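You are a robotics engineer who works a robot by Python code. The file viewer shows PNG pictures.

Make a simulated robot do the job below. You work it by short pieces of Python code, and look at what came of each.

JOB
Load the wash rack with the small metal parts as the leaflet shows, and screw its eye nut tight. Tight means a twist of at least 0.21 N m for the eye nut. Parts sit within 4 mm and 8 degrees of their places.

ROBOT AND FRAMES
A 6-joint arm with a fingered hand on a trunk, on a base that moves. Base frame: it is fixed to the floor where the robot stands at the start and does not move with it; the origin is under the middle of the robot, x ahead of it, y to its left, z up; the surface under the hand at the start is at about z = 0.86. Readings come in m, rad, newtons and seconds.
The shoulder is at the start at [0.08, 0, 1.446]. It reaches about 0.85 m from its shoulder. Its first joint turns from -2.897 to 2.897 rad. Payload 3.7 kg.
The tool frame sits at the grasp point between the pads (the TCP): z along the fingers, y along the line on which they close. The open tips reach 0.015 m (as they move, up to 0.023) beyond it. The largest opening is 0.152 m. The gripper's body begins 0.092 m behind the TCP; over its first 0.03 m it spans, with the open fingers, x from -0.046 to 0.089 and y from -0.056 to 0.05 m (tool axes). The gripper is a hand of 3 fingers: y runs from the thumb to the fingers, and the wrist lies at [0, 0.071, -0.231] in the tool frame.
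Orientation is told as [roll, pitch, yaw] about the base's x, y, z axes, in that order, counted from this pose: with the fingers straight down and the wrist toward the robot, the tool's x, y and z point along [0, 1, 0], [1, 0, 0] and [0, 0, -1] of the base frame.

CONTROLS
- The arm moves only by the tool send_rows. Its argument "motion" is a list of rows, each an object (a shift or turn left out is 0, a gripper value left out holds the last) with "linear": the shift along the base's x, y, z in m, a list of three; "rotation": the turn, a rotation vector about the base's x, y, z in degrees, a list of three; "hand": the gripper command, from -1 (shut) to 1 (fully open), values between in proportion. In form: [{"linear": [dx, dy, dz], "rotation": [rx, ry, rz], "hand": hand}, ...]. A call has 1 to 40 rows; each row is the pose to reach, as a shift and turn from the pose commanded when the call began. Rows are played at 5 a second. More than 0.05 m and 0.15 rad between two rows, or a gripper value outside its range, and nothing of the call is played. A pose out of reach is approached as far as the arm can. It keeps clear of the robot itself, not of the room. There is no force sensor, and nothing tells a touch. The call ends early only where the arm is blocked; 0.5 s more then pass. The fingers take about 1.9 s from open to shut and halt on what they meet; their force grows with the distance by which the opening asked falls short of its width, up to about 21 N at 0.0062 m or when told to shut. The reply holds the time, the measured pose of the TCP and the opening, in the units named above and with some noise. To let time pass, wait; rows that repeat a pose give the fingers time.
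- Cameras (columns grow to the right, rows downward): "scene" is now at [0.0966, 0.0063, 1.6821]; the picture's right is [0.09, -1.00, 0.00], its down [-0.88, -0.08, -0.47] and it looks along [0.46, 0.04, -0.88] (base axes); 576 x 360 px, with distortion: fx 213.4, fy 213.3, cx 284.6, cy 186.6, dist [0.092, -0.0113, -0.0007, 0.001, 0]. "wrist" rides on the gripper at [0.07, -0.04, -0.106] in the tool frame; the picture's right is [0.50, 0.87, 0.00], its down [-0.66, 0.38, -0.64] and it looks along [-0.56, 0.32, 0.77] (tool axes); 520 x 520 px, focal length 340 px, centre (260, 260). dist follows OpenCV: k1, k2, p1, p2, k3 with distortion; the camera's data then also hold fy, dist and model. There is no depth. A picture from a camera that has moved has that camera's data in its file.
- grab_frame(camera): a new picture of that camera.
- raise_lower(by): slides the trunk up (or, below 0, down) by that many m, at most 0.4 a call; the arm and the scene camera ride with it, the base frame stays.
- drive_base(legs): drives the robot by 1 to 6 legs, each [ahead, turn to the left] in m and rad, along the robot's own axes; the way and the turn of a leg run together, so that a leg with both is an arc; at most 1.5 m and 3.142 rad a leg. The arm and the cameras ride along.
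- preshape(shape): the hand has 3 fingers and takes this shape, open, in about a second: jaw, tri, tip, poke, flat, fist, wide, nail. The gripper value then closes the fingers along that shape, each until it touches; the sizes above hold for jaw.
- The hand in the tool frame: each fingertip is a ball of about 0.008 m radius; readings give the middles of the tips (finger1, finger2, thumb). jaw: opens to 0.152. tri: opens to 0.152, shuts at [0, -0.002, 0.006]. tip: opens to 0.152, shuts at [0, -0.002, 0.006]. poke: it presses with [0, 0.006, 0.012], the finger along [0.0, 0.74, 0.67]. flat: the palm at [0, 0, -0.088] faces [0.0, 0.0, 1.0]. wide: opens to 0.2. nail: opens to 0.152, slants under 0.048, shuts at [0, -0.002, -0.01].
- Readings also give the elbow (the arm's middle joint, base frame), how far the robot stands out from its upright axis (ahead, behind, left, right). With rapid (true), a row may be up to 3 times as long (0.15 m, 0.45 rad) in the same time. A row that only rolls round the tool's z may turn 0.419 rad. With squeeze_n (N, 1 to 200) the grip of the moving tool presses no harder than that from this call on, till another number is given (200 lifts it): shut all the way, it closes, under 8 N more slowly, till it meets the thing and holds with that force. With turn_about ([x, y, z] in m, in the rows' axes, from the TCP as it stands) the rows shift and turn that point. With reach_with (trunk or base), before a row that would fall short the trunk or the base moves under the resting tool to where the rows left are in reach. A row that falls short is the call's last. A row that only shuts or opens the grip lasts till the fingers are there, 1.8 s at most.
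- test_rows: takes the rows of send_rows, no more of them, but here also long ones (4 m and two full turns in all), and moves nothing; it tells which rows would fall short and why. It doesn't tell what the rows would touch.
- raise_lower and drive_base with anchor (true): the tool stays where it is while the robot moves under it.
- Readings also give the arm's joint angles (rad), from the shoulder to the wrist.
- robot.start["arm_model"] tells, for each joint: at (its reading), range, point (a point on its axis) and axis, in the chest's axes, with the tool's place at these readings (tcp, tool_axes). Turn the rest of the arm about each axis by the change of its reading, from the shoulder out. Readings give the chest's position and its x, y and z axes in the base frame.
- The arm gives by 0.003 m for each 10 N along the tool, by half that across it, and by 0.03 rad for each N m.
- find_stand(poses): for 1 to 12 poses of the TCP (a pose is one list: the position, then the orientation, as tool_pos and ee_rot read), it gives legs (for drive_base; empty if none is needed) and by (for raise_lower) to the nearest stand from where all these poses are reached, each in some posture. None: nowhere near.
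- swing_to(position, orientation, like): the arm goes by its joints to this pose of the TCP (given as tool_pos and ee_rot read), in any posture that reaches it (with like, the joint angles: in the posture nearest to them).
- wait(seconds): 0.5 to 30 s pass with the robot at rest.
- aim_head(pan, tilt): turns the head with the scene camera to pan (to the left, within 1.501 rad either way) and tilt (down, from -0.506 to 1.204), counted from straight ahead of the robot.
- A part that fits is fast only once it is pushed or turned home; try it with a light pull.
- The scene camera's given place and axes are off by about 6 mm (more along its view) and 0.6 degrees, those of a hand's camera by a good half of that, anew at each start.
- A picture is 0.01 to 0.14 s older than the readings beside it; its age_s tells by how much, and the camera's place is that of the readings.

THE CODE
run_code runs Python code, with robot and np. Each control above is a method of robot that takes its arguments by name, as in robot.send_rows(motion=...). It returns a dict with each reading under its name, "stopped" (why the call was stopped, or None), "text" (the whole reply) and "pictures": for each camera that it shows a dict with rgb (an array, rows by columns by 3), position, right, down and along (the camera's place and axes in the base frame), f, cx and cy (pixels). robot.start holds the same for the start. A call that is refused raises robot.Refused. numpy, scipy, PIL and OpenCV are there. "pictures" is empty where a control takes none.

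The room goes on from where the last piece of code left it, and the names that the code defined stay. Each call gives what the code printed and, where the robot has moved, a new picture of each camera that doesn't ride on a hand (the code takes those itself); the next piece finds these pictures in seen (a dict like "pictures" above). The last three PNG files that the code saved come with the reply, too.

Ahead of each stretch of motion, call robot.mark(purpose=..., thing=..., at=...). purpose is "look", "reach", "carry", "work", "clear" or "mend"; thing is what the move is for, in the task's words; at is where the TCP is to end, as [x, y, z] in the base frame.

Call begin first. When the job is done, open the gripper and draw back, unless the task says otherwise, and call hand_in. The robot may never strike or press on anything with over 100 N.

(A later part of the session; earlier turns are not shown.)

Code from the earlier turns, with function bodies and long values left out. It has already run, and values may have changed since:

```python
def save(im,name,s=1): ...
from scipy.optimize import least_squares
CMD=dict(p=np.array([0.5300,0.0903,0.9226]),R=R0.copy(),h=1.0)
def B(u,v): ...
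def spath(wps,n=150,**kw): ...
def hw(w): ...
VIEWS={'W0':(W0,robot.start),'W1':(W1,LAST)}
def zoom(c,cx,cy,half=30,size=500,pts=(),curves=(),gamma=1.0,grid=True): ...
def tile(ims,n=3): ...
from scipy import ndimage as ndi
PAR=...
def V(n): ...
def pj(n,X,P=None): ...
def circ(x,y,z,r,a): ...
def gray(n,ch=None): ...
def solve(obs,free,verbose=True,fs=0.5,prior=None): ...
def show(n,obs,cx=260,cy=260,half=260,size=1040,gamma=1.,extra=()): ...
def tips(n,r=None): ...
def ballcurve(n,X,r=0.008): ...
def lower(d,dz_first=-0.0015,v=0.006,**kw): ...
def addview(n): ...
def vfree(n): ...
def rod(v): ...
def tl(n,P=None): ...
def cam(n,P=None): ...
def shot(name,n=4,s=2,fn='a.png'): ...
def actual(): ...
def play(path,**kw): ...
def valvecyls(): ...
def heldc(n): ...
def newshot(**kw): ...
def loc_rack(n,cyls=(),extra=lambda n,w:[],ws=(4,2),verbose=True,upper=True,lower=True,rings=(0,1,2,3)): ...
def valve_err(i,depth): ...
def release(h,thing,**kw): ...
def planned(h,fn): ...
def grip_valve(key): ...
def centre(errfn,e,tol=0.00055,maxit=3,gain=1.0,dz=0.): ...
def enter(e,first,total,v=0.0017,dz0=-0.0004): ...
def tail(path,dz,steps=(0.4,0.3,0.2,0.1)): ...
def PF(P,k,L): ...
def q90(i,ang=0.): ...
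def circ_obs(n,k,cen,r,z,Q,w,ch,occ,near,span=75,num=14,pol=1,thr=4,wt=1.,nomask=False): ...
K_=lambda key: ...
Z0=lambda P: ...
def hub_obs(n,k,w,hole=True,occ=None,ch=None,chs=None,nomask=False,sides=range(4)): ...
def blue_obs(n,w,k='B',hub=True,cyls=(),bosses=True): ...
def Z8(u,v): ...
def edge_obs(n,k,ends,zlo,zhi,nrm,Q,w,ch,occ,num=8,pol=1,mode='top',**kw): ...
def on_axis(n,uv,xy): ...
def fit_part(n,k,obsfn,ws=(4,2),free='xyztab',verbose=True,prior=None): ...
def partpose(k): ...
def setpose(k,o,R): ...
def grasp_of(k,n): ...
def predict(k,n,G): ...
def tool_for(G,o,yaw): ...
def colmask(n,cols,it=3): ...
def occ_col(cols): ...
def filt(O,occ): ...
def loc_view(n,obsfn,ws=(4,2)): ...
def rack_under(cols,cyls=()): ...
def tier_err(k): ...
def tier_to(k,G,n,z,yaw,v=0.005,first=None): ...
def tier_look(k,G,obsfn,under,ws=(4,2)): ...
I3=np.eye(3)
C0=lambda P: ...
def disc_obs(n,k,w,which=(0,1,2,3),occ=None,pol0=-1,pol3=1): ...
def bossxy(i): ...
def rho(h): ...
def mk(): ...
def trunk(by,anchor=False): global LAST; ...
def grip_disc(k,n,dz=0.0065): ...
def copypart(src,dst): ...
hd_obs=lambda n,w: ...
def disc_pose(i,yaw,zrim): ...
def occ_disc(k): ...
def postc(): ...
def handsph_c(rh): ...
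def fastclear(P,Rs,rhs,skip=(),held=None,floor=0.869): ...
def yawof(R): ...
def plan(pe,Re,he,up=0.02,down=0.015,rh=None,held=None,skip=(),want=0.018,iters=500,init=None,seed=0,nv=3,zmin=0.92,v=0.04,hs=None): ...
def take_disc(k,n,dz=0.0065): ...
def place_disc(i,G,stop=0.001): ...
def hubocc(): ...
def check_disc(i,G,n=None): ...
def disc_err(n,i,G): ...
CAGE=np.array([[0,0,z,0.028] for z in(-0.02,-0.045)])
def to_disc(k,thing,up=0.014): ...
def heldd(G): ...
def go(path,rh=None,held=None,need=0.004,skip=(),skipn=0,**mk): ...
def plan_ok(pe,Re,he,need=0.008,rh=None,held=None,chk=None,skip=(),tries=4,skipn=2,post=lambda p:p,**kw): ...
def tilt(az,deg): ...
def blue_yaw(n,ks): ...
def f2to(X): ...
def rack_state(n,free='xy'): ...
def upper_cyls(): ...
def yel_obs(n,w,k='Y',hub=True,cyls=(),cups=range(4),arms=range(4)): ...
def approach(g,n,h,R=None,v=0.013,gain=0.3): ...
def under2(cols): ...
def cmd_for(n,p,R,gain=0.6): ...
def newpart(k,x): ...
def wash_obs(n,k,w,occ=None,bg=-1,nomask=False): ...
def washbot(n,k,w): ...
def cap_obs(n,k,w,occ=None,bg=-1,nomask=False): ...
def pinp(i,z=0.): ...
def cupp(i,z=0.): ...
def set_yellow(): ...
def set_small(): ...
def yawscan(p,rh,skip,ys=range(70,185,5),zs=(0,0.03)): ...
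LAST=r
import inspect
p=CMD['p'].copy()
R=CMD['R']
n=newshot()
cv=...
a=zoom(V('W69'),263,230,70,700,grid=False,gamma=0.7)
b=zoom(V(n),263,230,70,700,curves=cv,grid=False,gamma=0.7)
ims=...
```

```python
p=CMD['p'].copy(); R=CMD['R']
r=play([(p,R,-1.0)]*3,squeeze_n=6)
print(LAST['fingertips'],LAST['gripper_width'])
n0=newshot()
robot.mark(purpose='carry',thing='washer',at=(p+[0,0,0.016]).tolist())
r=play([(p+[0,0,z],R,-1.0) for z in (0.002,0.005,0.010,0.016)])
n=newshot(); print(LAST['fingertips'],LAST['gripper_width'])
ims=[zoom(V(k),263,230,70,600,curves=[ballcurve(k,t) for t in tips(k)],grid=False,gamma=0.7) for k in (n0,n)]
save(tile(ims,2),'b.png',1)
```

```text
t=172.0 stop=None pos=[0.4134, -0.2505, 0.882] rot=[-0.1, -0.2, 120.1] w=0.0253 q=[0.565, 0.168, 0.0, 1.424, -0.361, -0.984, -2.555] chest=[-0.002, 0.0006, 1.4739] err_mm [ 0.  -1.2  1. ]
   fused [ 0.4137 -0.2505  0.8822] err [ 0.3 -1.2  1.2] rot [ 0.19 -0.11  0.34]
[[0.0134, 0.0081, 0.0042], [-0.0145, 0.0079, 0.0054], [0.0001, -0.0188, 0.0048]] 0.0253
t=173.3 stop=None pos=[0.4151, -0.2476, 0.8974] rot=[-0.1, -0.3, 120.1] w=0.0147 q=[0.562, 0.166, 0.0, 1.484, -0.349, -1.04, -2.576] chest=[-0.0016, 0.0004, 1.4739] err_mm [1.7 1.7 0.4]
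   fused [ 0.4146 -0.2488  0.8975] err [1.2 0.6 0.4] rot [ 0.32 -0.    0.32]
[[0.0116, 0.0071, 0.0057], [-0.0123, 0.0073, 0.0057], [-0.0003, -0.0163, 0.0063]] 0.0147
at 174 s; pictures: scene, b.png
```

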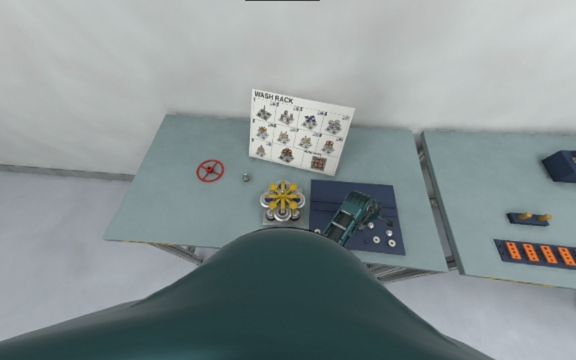

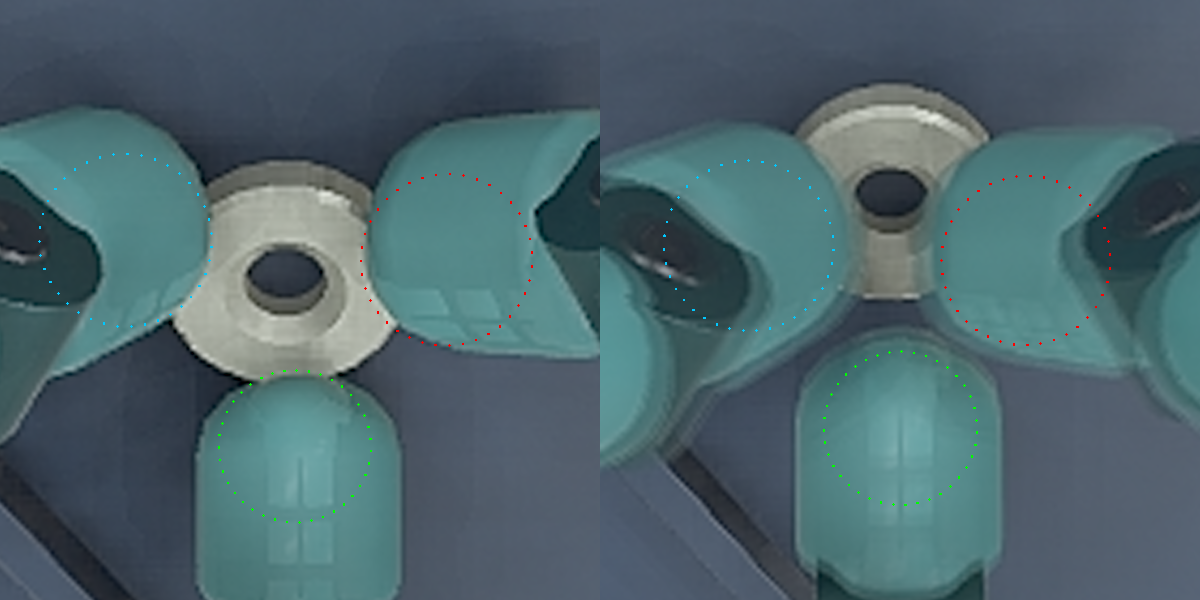

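```python
robot.mark(purpose='mend',thing='washer',at=[0.413,-0.249,0.912])
p=CMD['p'].copy(); R=CMD['R']
r=play([(p+[0,0,0.007],R,-0.8),(p+[0,0,0.015],R,-0.6)])
LAST=robot.preshape(shape='nail'); print(LAST['text'])
CMD['h']=1.0
r=play([(CMD['p'],R,hw(0.034))])
n=newshot(fn='a.png'); print(n,LAST['fingertips'],LAST['gripper_width'],LAST['shape'])
```

```text
t=174.4 stop=None pos=[0.415, -0.2492, 0.9138] rot=[-0.1, -0.3, 120.1] w=0.0279 q=[0.564, 0.164, 0.0, 1.545, -0.337, -1.098, -2.599] chest=[-0.0015, 0.0003, 1.4739] err_mm [1.6 0.1 1.8]
   fused [ 0.4142 -0.2494  0.9132] err [ 0.9 -0.1  1.2] rot [0.32 0.01 0.29]
time_s: 175.3
tool_pos: [0.4161, -0.2491, 0.912]
ee_rot: [-0.002, -0.006, 2.096]
gripper_width: 0.1422
shape: nail
fingertips: [[0.0722, 0.0409, 0.0069], [-0.0719, 0.0408, 0.0072], [0.0, -0.0818, 0.0069]]
joint angles: [0.564, 0.166, 0.0, 1.541, -0.339, -1.096, -2.599]
elbow: [0.1552, -0.0502, 1.1421]
trunk travel left (down, up): [-0.835, 0.005]
robot x, y, heading: [-0.001, -0.0004, 0.003]
stands out: [0.469, 0.268, 0.304, 0.348]
chest position: [-0.0015, 0.0003, 1.4739]
chest axes: [[1.0, 0.0, 0.0], [0.0, 1.0, 0.0001], [0.0, -0.0001, 1.0]]
head pan, tilt: [0.094, 1.086]
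t=178.1 stop=None pos=[0.416, -0.2491, 0.912] rot=[-0.1, -0.3, 120.1] w=0.0347 q=[0.564, 0.166, 0.0, 1.541, -0.339, -1.096, -2.599] chest=[-0.0015, 0.0003, 1.4739] err_mm [ 2.6  0.2 -0. ]
   fused [ 0.4147 -0.2496  0.9124] err [ 1.3 -0.3  0.3] rot [0.31 0.05 0.3 ]
W73 [[0.0219, 0.013, -0.0103], [-0.0217, 0.0123, -0.0102], [0.0001, -0.0262, -0.0097]] 0.0347 nail
at 178 s; pictures: scene, a.png
```

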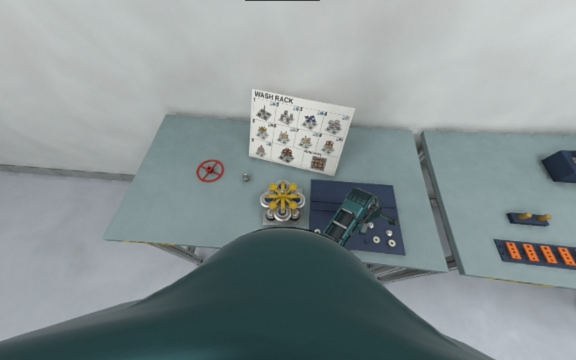

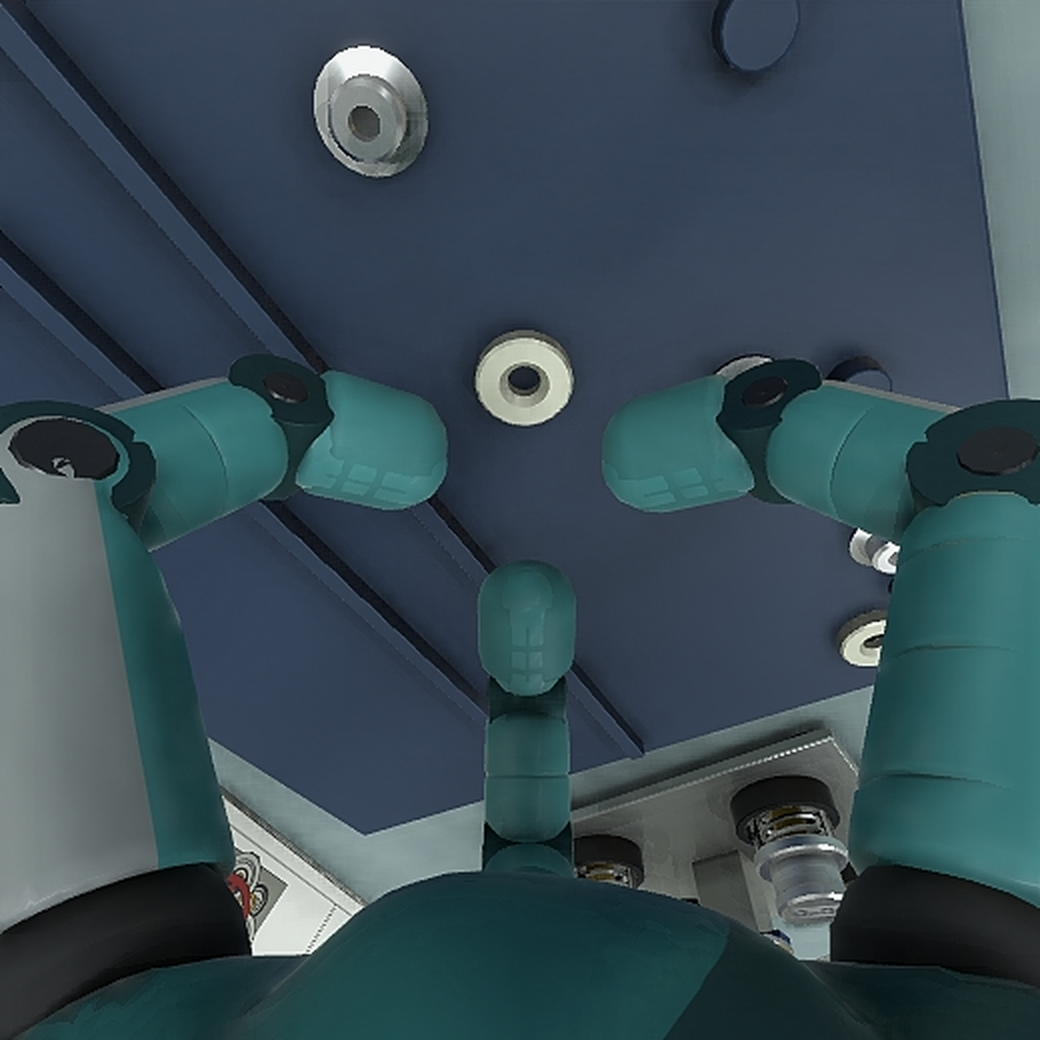

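```python
copypart('A0','H')
O=fit_part(n,'H',lambda n,w:wash_obs(n,'H',w,nomask=True),ws=(8,4,2),free='xy')
a=show(n,O,262,190,40,600)
b=zoom(V(n),262,250,110,600,curves=[ballcurve(n,t) for t in tips(n)],grid=False,gamma=0.7)
save(tile([a,b],2),'b.png')
print(tl(n)[0],tips(n),tips(n).mean(0)); print(CAGE)
```

```text
n 89 med|r| 0.16 out 0.06 Hx=0.4138(0.1) Hy=-0.2514(0.1)
[ 0.4147 -0.2496  0.9124] [[ 0.3892 -0.2494  0.9227]
 [ 0.4273 -0.2281  0.9227]
 [ 0.4278 -0.2724  0.922 ]] [ 0.4148 -0.25    0.9225]
[[ 0.     0.    -0.02   0.028]
 [ 0.     0.    -0.045  0.028]]
at 178 s; pictures: b.png
```

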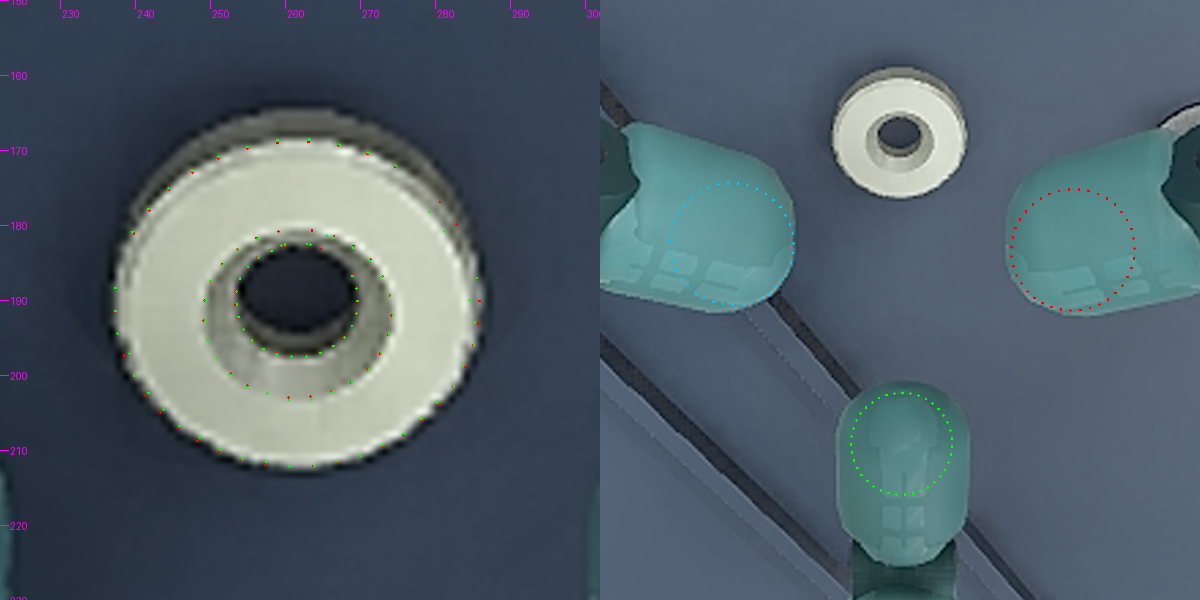

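```python
copypart('H','A0')
g=np.array([PAR['Hx'],PAR['Hy'],0.8735]); robot.mark(purpose='reach',thing='washer',at=[g[0],g[1],0.869])
e=tl(n)[0]-V(n)['cmd']['p']; c=g-0.3*e
path=tail(spath([(c,CMD['R'],CMD['h'])],v=0.013),0.0045)
r=play(path); n=newshot(); print(LAST['fingertips'],LAST['gripper_width']); print(tips(n))
O=fit_part(n,'H',lambda n,w:wash_obs(n,'H',w),ws=(8,4,2),free='xy')
save(tile([show(n,O,262,250,70,600,gamma=0.7),zoom(V(n),262,250,150,600,grid=False,gamma=0.7)],2),'b.png')
```

```text
t=180.0 stop=None pos=[0.4157, -0.2509, 0.8678] rot=[-0.1, -0.2, 120.1] w=0.0343 q=[0.567, 0.18, 0.0, 1.356, -0.374, -0.934, -2.532] chest=[-0.0015, 0.0003, 1.4739] err_mm [ 2.3  0.4 -1.1]
   fused [ 0.4146 -0.2513  0.8687] err [ 1.3  0.1 -0.2] rot [0.27 0.03 0.35]
[[0.0219, 0.013, -0.0103], [-0.0217, 0.0123, -0.0102], [0.0, -0.0251, -0.0101]] 0.0343
[[ 0.3892 -0.2511  0.879 ]
 [ 0.4272 -0.2298  0.879 ]
 [ 0.4272 -0.273   0.8787]]
n 90 med|r| 0.16 out 0.04 Hx=0.4138(0.1) Hy=-0.2516(0.1)
at 180 s; pictures: scene, b.png
```

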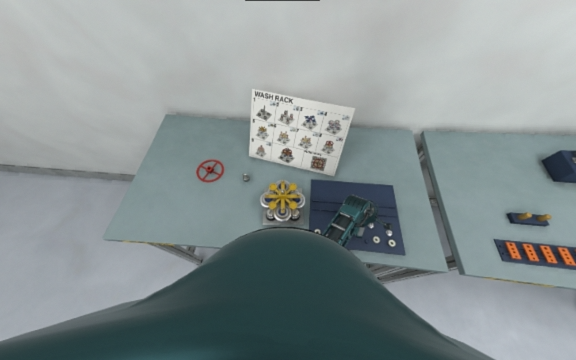

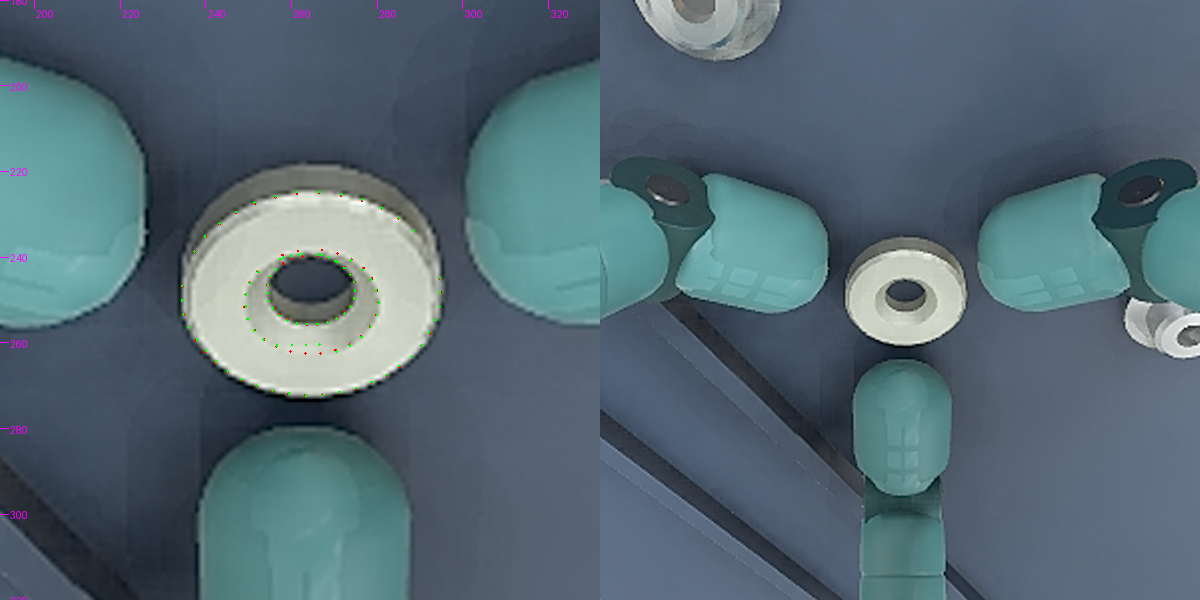

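```python
r=lower([-0.0003,0,-0.003],dz_first=-0.0015,v=0.0015); n=newshot(); print(LAST['fingertips'],LAST['gripper_width']); print(tips(n))
O=fit_part(n,'H',lambda n,w:wash_obs(n,'H',w),ws=(8,4,2),free='xy')
save(tile([show(n,O,262,250,70,600,gamma=0.7),zoom(V(n),262,250,150,600,grid=False,gamma=0.7)],2),'b.png')
```

```text
t=180.9 stop=None pos=[0.4147, -0.2523, 0.8666] rot=[-0.1, -0.2, 120.1] w=0.0345 q=[0.569, 0.182, 0.0, 1.344, -0.375, -0.923, -2.531] chest=[-0.0017, 0.0003, 1.474] err_mm [ 1.6 -1.   0.7]
   fused [ 0.414  -0.2518  0.867 ] err [ 1.  -0.5  1.1] rot [0.22 0.02 0.36]
[[0.0219, 0.013, -0.0103], [-0.0217, 0.0123, -0.0102], [0.0, -0.0251, -0.0101]] 0.0345
[[ 0.3886 -0.2516  0.8773]
 [ 0.4266 -0.2303  0.8772]
 [ 0.4267 -0.2736  0.877 ]]
n 85 med|r| 0.17 out 0.01 Hx=0.4138(0.1) Hy=-0.2508(0.1)
at 181 s; pictures: scene, b.png
```

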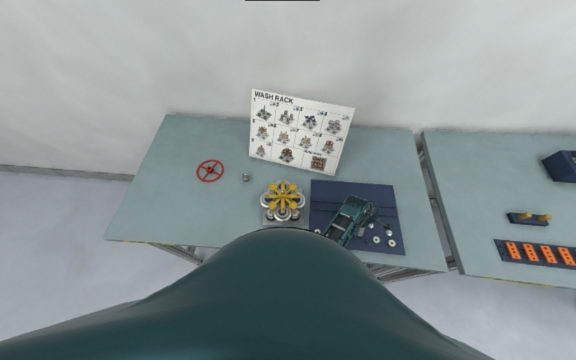

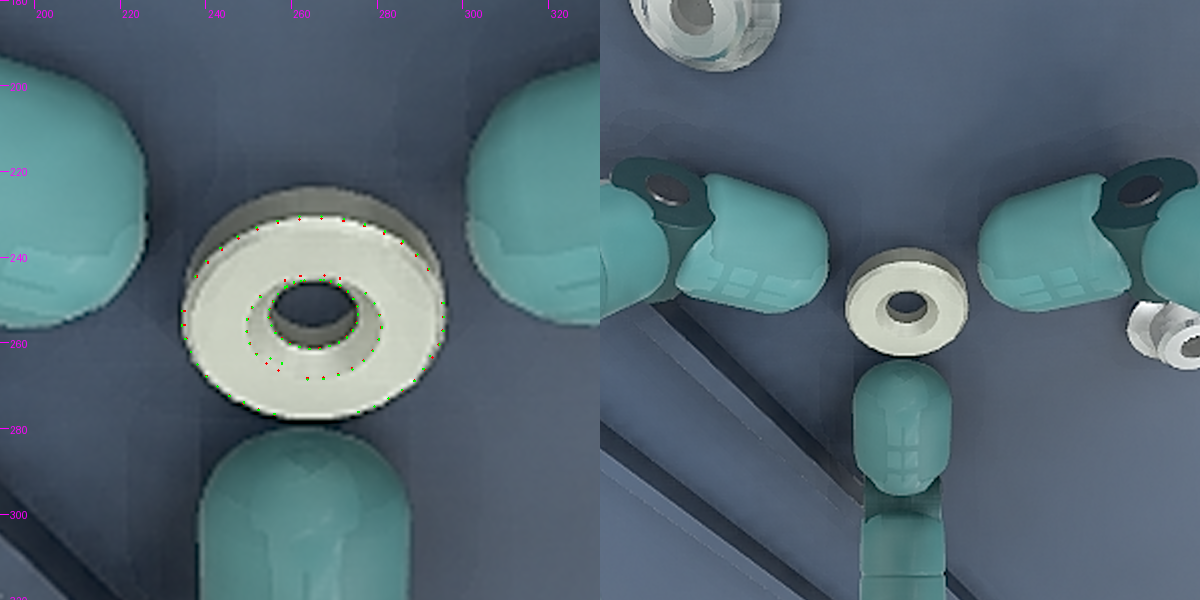

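```python
n1=n
r=lower([0,0,-0.002],dz_first=-0.001,v=0.001); n=newshot(); print(LAST['fingertips'],LAST['gripper_width']); print(tips(n))
O=fit_part(n,'H',lambda n,w:wash_obs(n,'H',w),ws=(8,4,2),free='xy')
save(tile([show(n,O,262,250,70,600,gamma=0.7),zoom(V(n),262,250,150,600,grid=False,gamma=0.7)],2),'b.png')
```

```text
t=181.9 stop=None pos=[0.4146, -0.2526, 0.8663] rot=[-0.2, -0.1, 120.1] w=0.0342 q=[0.571, 0.182, 0.0, 1.34, -0.375, -0.915, -2.529] chest=[-0.0015, 0.0011, 1.4738] err_mm [ 1.5 -1.3  2.4]
   fused [ 0.4143 -0.2525  0.8662] err [ 1.2 -1.2  2.3] rot [ 0.16 -0.18  0.36]
[[0.0214, 0.0123, -0.0096], [-0.0217, 0.0123, -0.0102], [0.0, -0.0251, -0.0101]] 0.0342
[[ 0.3896 -0.2527  0.8757]
 [ 0.4269 -0.231   0.8765]
 [ 0.4269 -0.2743  0.8762]]
n 86 med|r| 0.17 out 0.02 Hx=0.4140(0.1) Hy=-0.2516(0.1)
at 182 s; pictures: scene, b.png
```

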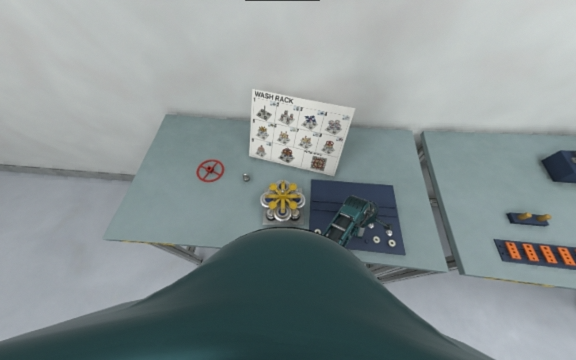

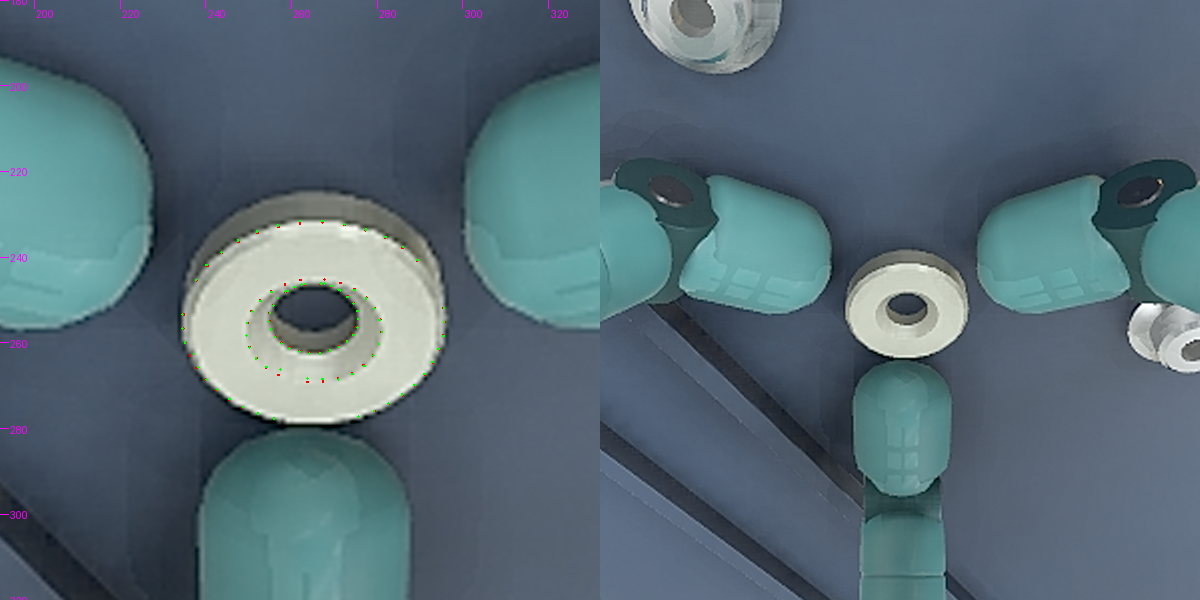

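```python
p=CMD['p'].copy(); R=CMD['R']
r=play([(p,R,-1.0)],squeeze_n=5)
print(LAST['fingertips'],LAST['gripper_width'])
n0=newshot()
ims=[zoom(V(k),263,250,70,600,curves=[ballcurve(k,t) for t in tips(k)],grid=False,gamma=0.7) for k in (n,n0)]
save(tile(ims,2),'b.png',1)
```

```text
t=182.6 stop=None pos=[0.4148, -0.2524, 0.8665] rot=[-0.2, -0.2, 120.1] w=0.0229 q=[0.569, 0.182, 0.0, 1.34, -0.375, -0.918, -2.529] chest=[-0.0016, 0.0009, 1.4737] err_mm [ 1.7 -1.1  2.6]
   fused [ 0.4144 -0.2522  0.8662] err [ 1.3 -0.9  2.3] rot [ 0.24 -0.1   0.36]
[[0.0164, 0.0101, -0.0101], [-0.0166, 0.0093, -0.0106], [0.0006, -0.0197, -0.0106]] 0.0229
at 183 s; pictures: scene, b.png
```

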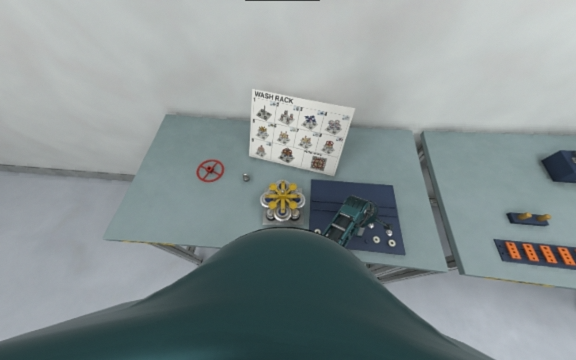

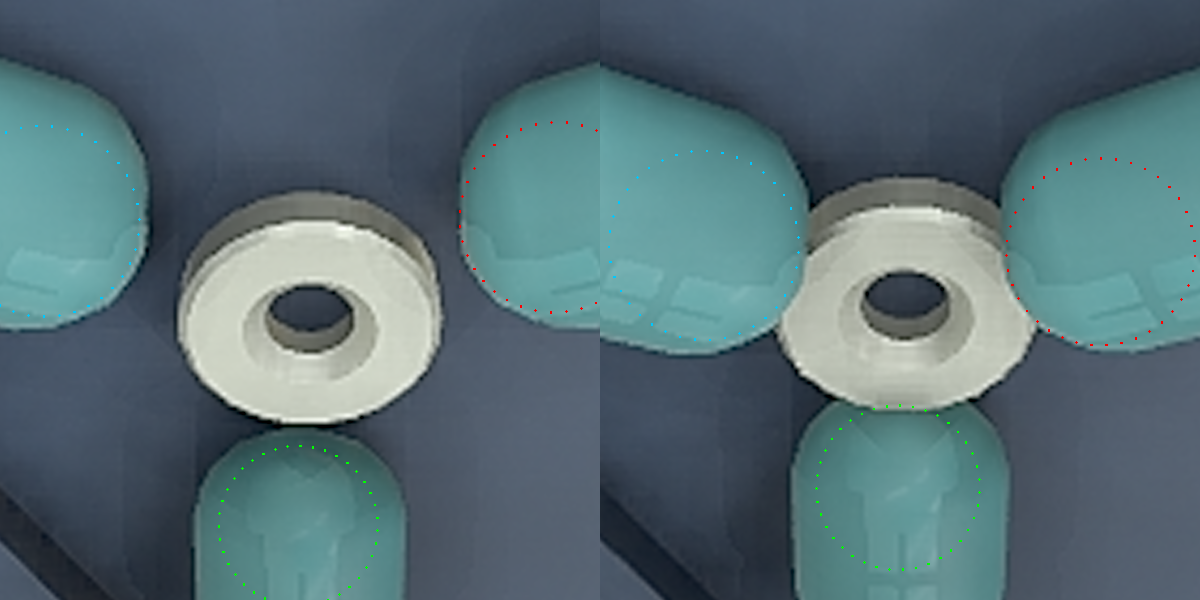

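```python
p=CMD['p'].copy(); R=CMD['R']
robot.mark(purpose='carry',thing='washer',at=(p+[0,0,0.034]).tolist())
r=play([(p+[0,0,z],R,-1.0) for z in (0.004,0.010,0.018,0.026,0.034)])
n=newshot(); print(LAST['fingertips'],LAST['gripper_width'])
ims=[zoom(V(k),263,250,70,600,curves=[ballcurve(k,t) for t in tips(k)],grid=False,gamma=0.7) for k in (n0,n)]
save(tile(ims,2),'b.png',1)
```

```text
t=184.1 stop=None pos=[0.4147, -0.2506, 0.8967] rot=[-0.1, -0.3, 120.1] w=0.0215 q=[0.567, 0.168, 0.0, 1.478, -0.347, -1.037, -2.581] chest=[0.0009, -0.0002, 1.473] err_mm [ 1.6  0.7 -1.2]
   fused [ 0.4148 -0.2512  0.897 ] err [ 1.7  0.1 -0.9] rot [0.28 0.   0.36]
[[0.0158, 0.0091, -0.0115], [-0.0151, 0.0078, -0.0106], [-0.0004, -0.0192, -0.0109]] 0.0215
at 184 s; pictures: scene, b.png
```

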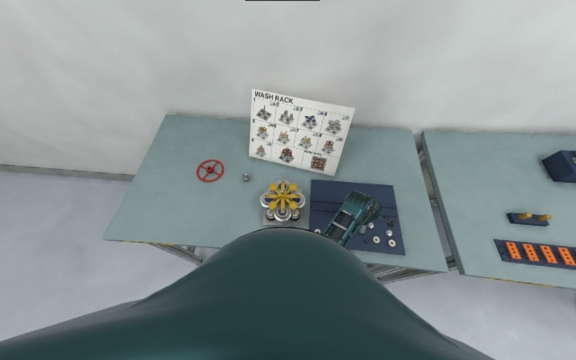

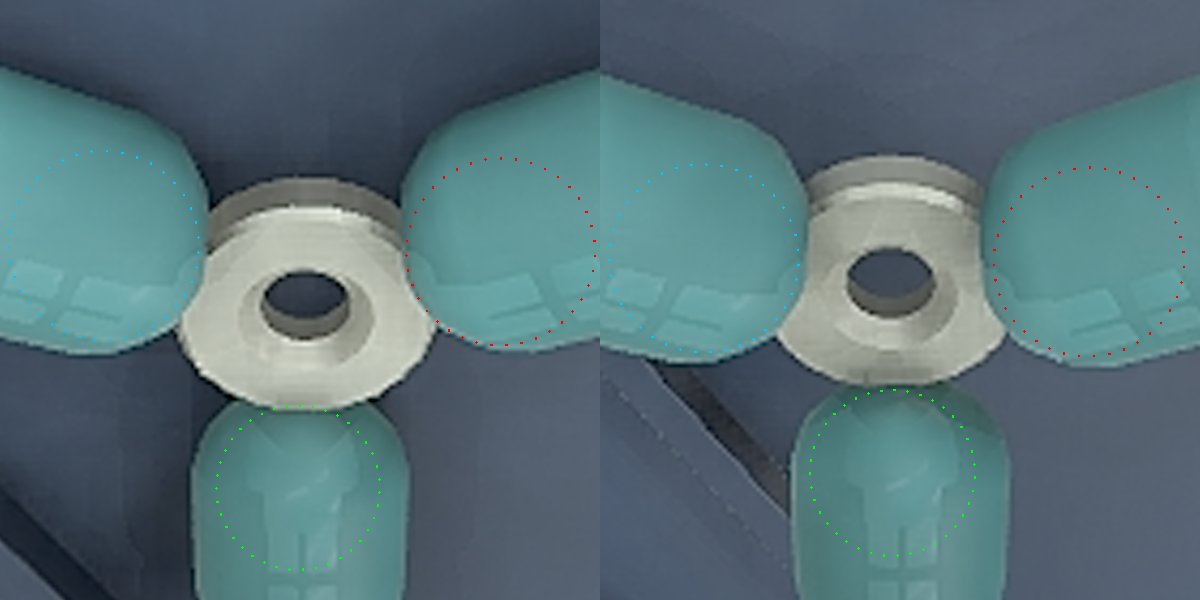

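```python
copypart('A0','H')
O0=fit_part(n0,'H',lambda n,w:wash_obs(n,'H',w),ws=(8,4,2),free='xyzab'); G0=grasp_of('H',n0); a=show(n0,O0,262,250,50,600,gamma=0.7)
predict('H',n,G0); 
O=fit_part(n,'H',lambda n,w:wash_obs(n,'H',w)[2:],ws=(8,4),free='xy')
O=fit_part(n,'H',lambda n,w:wash_obs(n,'H',w),ws=(4,2),free='xyzab'); G=grasp_of('H',n)
print(G0[0],G0[1][:,2],G[0],G[1][:,2])
save(tile([a,show(n,O,262,250,50,600,gamma=0.7)],2),'b.png')
```

```text
n 71 med|r| 0.14 out 0.11 Hx=0.4138(0.4) Hy=-0.2524(0.8) Hz=0.8688(1.0) Ha=0.0024(24.6) Hb=0.0038(20.9)
n 30 med|r| 1.0 out 0.3 Hx=0.4135(0.1) Hy=-0.2513(0.1)
n 34 med|r| 0.57 out 0.26 Hx=0.4073(0.9) Hy=-0.2616(1.8) Hz=0.9135(2.3) Ha=-0.0123(39.1) Hb=0.2536(28.7)
[ 0.0006  0.0001 -0.0026] [-0.0057 -0.0013 -1.    ] [ 0.0116 -0.0051 -0.0166] [-0.2253 -0.1114 -0.9679]
at 184 s; pictures: b.png
```

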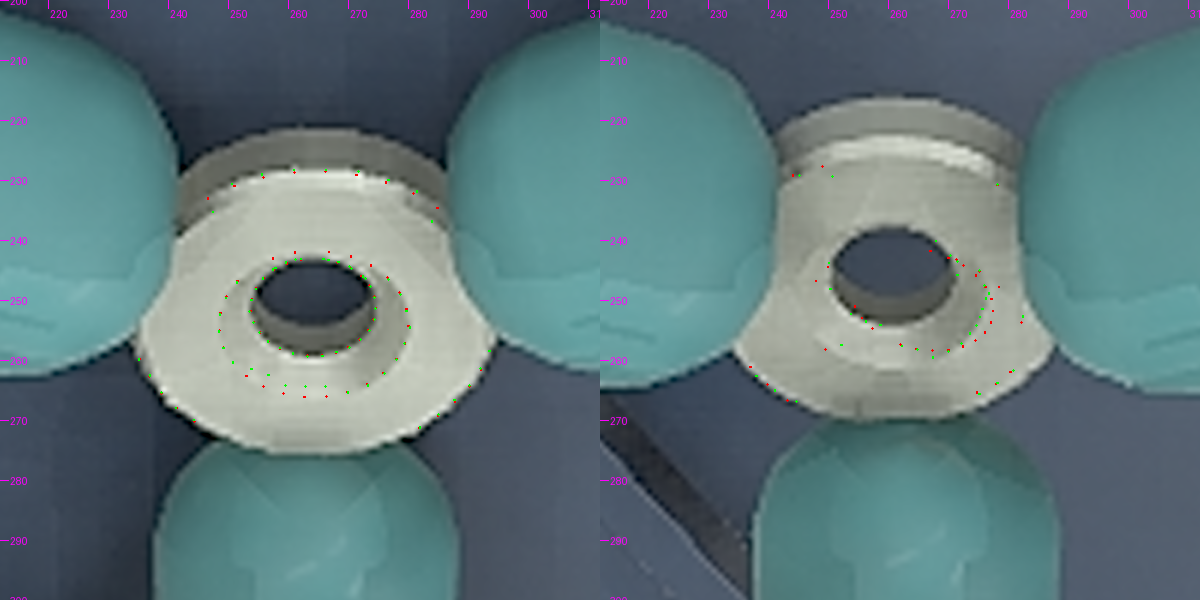

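```python
PAR.update(wk=0.0009,wb=0.0009)
def wash2(n,k,w,occ=None,bg=-1,nomask=False,inner=True,bot=True):
    O=[circ_obs(n,k,C0,lambda P:P['wR']-P['wk']*0.5,lambda P:P['wH']-P['wk']*0.5,I3,w,None,occ,0,75,22,bg,thr=5,nomask=nomask),
       circ_obs(n,k,C0,K_('wR'),lambda P:P['wH']-P['wk'],I3,min(w,2.5),None,occ,1,55,14,-1,thr=5,nomask=nomask)]
    if bot: O+=[circ_obs(n,k,C0,K_('wR'),K_('wb'),I3,min(w,3),(1,0,-1),occ,1,50,14,-1,thr=1.5,wt=.7,nomask=nomask)]
    if inner: O+=[circ_obs(n,k,C0,K_('wh'),lambda P:P['wH']-P['wd'],I3,min(w,3),None,occ,0,175,26,1,thr=5,nomask=nomask)]
    return O
def washfit(n,k,w): return wash2(n,k,w)
# refine the shape on the resting views
vs=['W73','W74','W75','W76']; print([ (v,tl(v)[0]) for v in vs])
copypart('A0','H')
for v in vs:
    copypart('A0','T'+v); fit_part(v,'T'+v,lambda n,w:wash_obs(n,'T'+v,w),ws=(4,2),free='xy',verbose=False)
for w in (3,2):
    O=sum([wash2(v,'T'+v,w) for v in vs],[])
    solve(O,['T'+v+c for v in vs for c in 'xy']+['wR','wk','wb','wh','wd'])
a=show('W76',O,262,250,50,600,gamma=0.7)
def gridinit(n,k,G,obsfn,dxy=0.002,dzs=np.arange(-0.005,0.0031,0.001)):
    bestv=None; g=ndi.gaussian_filter(gray(n,None),0.8); gy,gx=np.gradient(g); t=np.linspace(0,2*np.pi,40,endpoint=False)
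    p,Rt=tl(n)
    for dz in dzs:
      for dx in np.arange(-dxy,dxy+1e-9,0.0005):
        for dy in np.arange(-dxy,dxy+1e-9,0.0005):
            setpose(k,p+Rt@G[0]+[dx,dy,dz],Rt@G[1]); s=obsfn(n,k,gx,gy,t)-0.3*(dx*dx+dy*dy)/1e-6
            if bestv is None or s>bestv[0]: bestv=(s,dx,dy,dz)
    setpose(k,p+Rt@G[0]+bestv[1:],Rt@G[1]); return bestv
def ringscore(n,k,gx,gy,t,r=None,z=None,sgn=1):
    uv=pj(n,PF(PAR,k,circ(0,0,PAR['wH']-PAR['wd'] if z is None else z,PAR['wh'] if r is None else r,t))); N=uv-uv.mean(0); N/=np.linalg.norm(N,axis=1,keepdims=True)
    return sgn*np.mean(ndi.map_coordinates(gx,uv.T[::-1],order=1)*N[:,0]+ndi.map_coordinates(gy,uv.T[::-1],order=1)*N[:,1])
GW0=(np.array([0,0,-0.0015]),G0[1])
def held_wash(n,G=None,dxy=0.002,k='H',init=True,**kw):
    G=GW0 if G is None else G
    if init: print('init',np.round(gridinit(n,k,G,ringscore,dxy),4))
    else: predict(k,n,G)
    c=tips(n).mean(0); pr={k+'x':(c[0],0.0007),k+'y':(c[1],0.0007),k+'a':(0,0.05),k+'b':(0,0.05)}
    O=fit_part(n,k,lambda n,w:wash2(n,k,w,**kw),ws=(3,2),free='xyzab',prior=pr); G=grasp_of(k,n)
    print('in hand mm',(G[0]*1e3).round(1),'tilt',np.degrees([PAR[k+'a'],PAR[k+'b']]).round(1),'tips above bottom',((tips(n)[:,2]-PAR[k+'z'])*1e3).round(1)); return G,O
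G1,O1=held_wash(n0); b=show(n0,O1,262,250,50,600,gamma=0.7)
G,O=held_wash(n); c=show(n,O,262,250,50,600,gamma=0.7)
save(tile([a,b,c],3),'b.png')
```

```text
[('W73', array([ 0.4147, -0.2496,  0.9124])), ('W74', array([ 0.4146, -0.2513,  0.8687])), ('W75', array([ 0.414 , -0.2518,  0.867 ])), ('W76', array([ 0.4143, -0.2525,  0.8662]))]
n 295 med|r| 0.11 out 0.02 TW73x=0.4137(0.1) TW73y=-0.2514(0.2) TW74x=0.4138(0.2) TW74y=-0.2516(0.3) TW75x=0.4138(0.2) TW75y=-0.2508(0.3) TW76x=0.4139(0.2) TW76y=-0.2516(0.3) wR=0.0119(0.1) wk=0.0005(0.4) wb=0.0008(0.4) wh=0.0041(0.0) wd=0.0018(0.4)
n 293 med|r| 0.11 out 0.01 TW73x=0.4137(0.1) TW73y=-0.2514(0.2) TW74x=0.4138(0.2) TW74y=-0.2516(0.3) TW75x=0.4138(0.2) TW75y=-0.2508(0.3) TW76x=0.4139(0.2) TW76y=-0.2516(0.3) wR=0.0119(0.1) wk=0.0005(0.4) wb=0.0008(0.4) wh=0.0041(0.0) wd=0.0018(0.4)
init [38.8065 -0.001  -0.001   0.002 ]
n 55 med|r| 0.09 out 0.0 Hx=0.4138(0.3) Hy=-0.2525(0.5) Hz=0.8689(0.6) Ha=0.0076(15.9) Hb=-0.0049(17.9)
in hand mm [ 0.6  0.1 -2.6] tilt [ 0.4 -0.3] tips above bottom [7.4 8.  7.9]
init [32.6404  0.0005 -0.001  -0.002 ]
n 53 med|r| 0.09 out 0.0 Hx=0.4152(0.3) Hy=-0.2525(0.5) Hz=0.8968(0.7) Ha=0.0211(16.7) Hb=-0.0005(19.2)
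in hand mm [ 0.3 -1.3  0.2] tilt [ 1.2 -0. ] tips above bottom [11.7 10.9 11. ]
at 184 s; pictures: b.png
```

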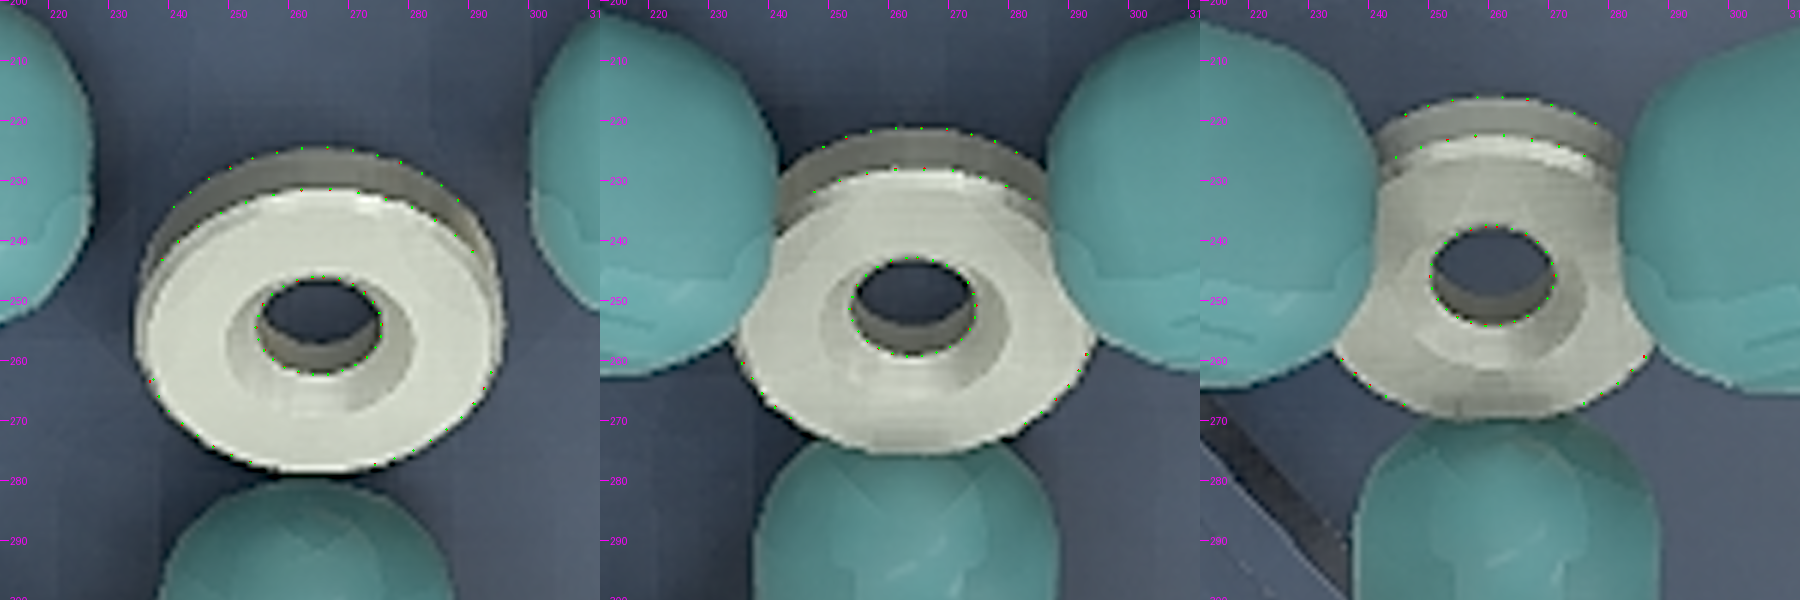

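```python
LAST=robot.wait(seconds=1.0); n1=n; n=newshot(); print(LAST['fingertips'],LAST['gripper_width'])
G2,O=held_wash(n,G); c=show(n,O,262,250,50,600,gamma=0.7)
save(tile([zoom(V(n1),262,250,50,600,gamma=0.7),c],2),'b.png')
```

```text
[[0.0158, 0.0091, -0.0115], [-0.0146, 0.0088, -0.0114], [-0.0004, -0.0192, -0.0109]] 0.0215
init [29.2143  0.      0.     -0.001 ]
n 53 med|r| 0.09 out 0.0 Hx=0.4154(0.3) Hy=-0.2527(0.5) Hz=0.8963(0.7) Ha=0.0592(17.8) Hb=-0.0154(20.0)
in hand mm [ 0.4 -1.2  0.7] tilt [ 3.4 -0.9] tips above bottom [12.2 12.2 11.5]
at 185 s; pictures: scene, b.png
```

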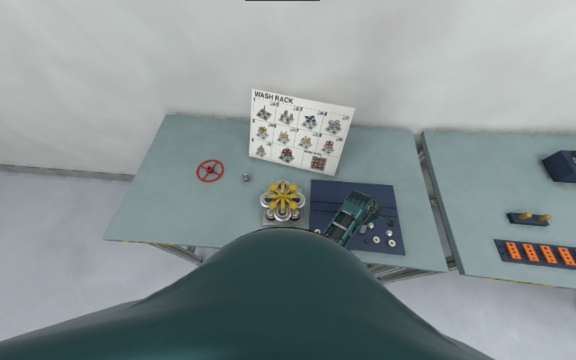

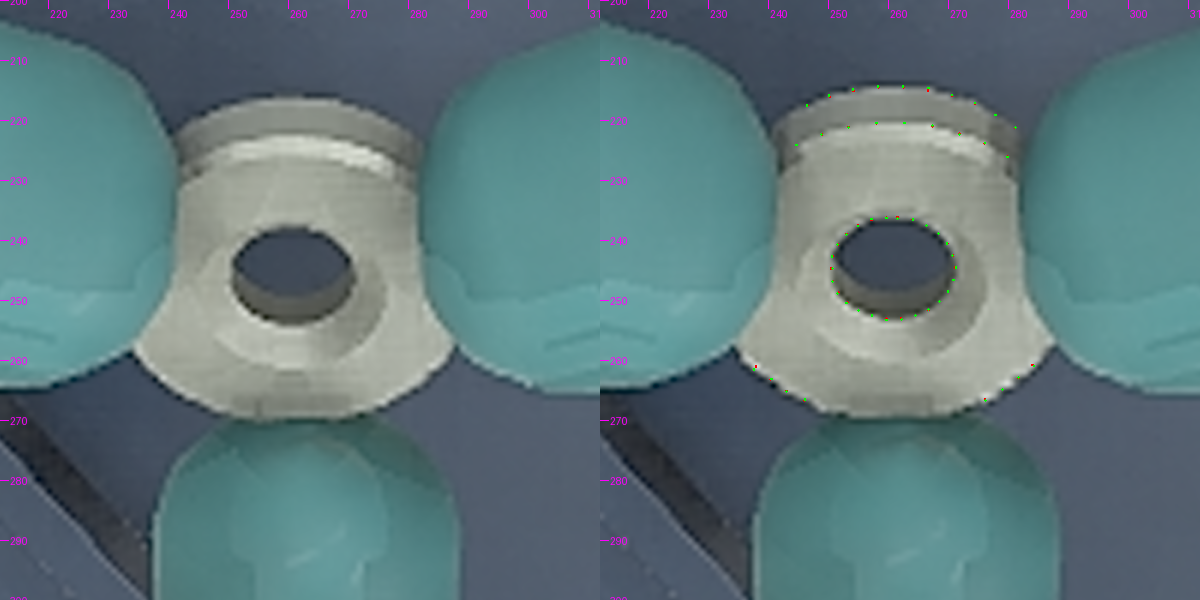

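```python
LAST=robot.wait(seconds=0.8); n1=n; n=newshot(); print(LAST['fingertips'],LAST['gripper_width'],LAST['time_s'])
G3,O=held_wash(n,G2); c=show(n,O,262,250,50,600,gamma=0.7)
save(tile([zoom(V(n1),262,250,50,600,gamma=0.7),c],2),'b.png')
```

```text
[[0.0158, 0.0091, -0.0115], [-0.0143, 0.0077, -0.0095], [-0.0004, -0.0192, -0.0109]] 0.0198 185.9
init [26.549  0.     0.    -0.001]
n 53 med|r| 0.08 out 0.0 Hx=0.4153(0.3) Hy=-0.2529(0.5) Hz=0.8957(0.7) Ha=0.0485(17.6) Hb=-0.0189(20.1)
in hand mm [ 0.5 -1.4  1.2] tilt [ 2.8 -1.1] tips above bottom [12.7 10.8 12. ]
at 186 s; pictures: scene, b.png
```

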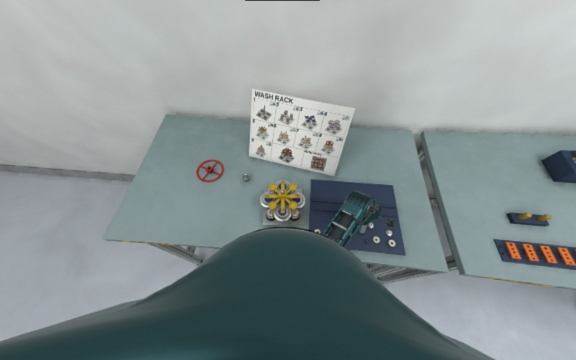

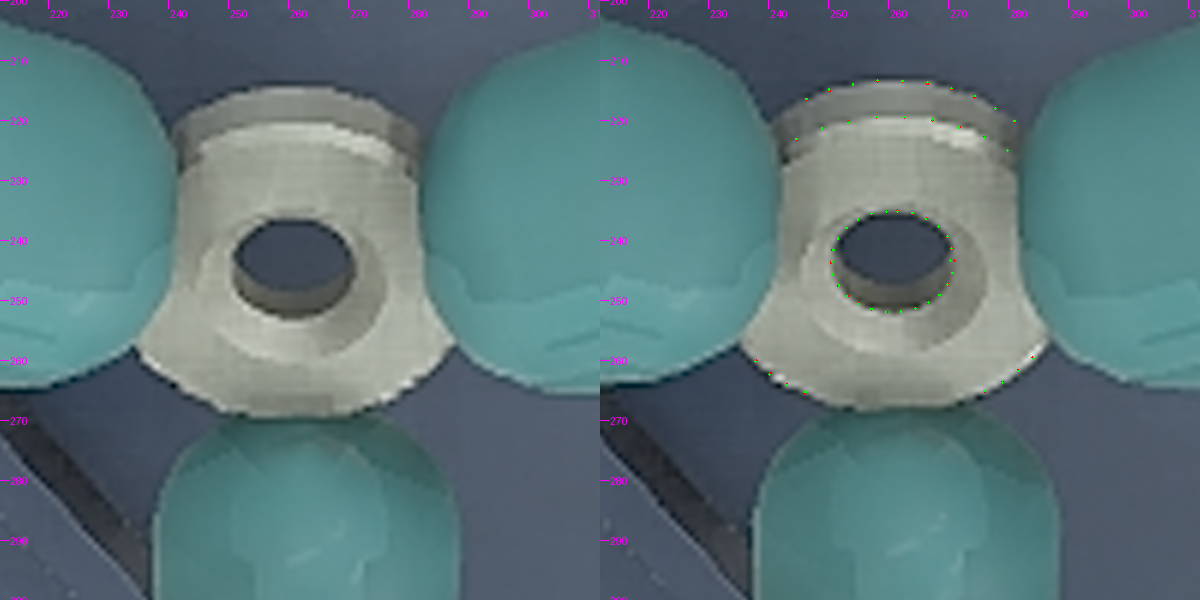

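```python
import cv2
def reg(n1,n2,box):
    x0,x1,y0,y1=box; out=[]
    def ch(n): im=V(n)['rgb'].astype(np.float32); return ndi.gaussian_filter(im[...,1]-im[...,0],0.8)
    A,B=ch(n1),ch(n2); yy,xx=np.mgrid[y0:y1,x0:x1]
    f=lambda d:(ndi.map_coordinates(B,[yy+d[1],xx+d[0]],order=3)*d[2]-A[yy,xx]).ravel()
    return least_squares(f,[0,0,1.],diff_step=None,x_scale=[1,1,.1],loss='soft_l1').x[:2].round(2)
names=[k for k in VIEWS if k.startswith('W')][-5:]; print(names)
for a,b in zip(names[:-1],names[1:]):
    print(a,b,'L',reg(a,b,(205,250,195,272)),'R',reg(a,b,(272,320,195,272)),'T',reg(a,b,(228,295,262,300)))
ims=[zoom(V(k),215,235,45,600,curves=[ballcurve(k,t) for t in tips(k)],grid=False,gamma=0.7) for k in ('W73',names[-1])]+[zoom(V(k),310,235,45,600,curves=[ballcurve(k,t) for t in tips(k)],grid=False,gamma=0.7) for k in ('W73',names[-1])]
save(tile(ims,2),'b.png')
print(robot.start.keys()); print(robot.start.get('text','')[:1500])
```

```text
['W76', 'W77', 'W78', 'W79', 'W80']
W76 W77 L [14.31  5.8 ] R [0. 0.] T [0. 0.]
W77 W78 L [0. 0.] R [0. 0.] T [-0.14 -1.03]
W78 W79 L [-0.04 -0.01] R [0. 0.] T [0. 0.]
W79 W80 L [0. 0.] R [0. 0.] T [0. 0.]
dict_keys(['stopped', 'text', 'time_s', 'tool_pos', 'ee_rot', 'gripper_width', 'shape', 'fingertips', 'joint angles', 'elbow', 'trunk travel left (down, up)', 'robot x, y, heading', 'stands out', 'chest position', 'chest axes', 'head pan, tilt', 'pictures', 'arm_model'])
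time_s: 0.0
tool_pos: [0.5301, 0.0906, 0.9228]
ee_rot: [0.001, 0.004, 0.001]
gripper_width: 0.1518
shape: jaw
fingertips: [[0.0736, 0.0419, 0.0064], [-0.0727, 0.042, 0.0057], [-0.0003, -0.0848, 0.0059]]
joint angles: [-0.173, 0.866, 0.0, 0.457, 0.122, -2.011, 0.185]
elbow: [0.3569, 0.048, 1.2546]
trunk travel left (down, up): [-0.807, 0.033]
robot x, y, heading: [-0.001, -0.0004, 0.003]
stands out: [0.655, 0.268, 0.304, 0.304]
chest position: [0.0009, -0.0006, 1.4454]
chest axes: [[1.0, 0.0, 0.0], [0.0, 1.0, 0.0], [0.0, 0.0, 1.0]]
head pan, tilt: [0.094, 1.086]
at 186 s; pictures: b.png
```

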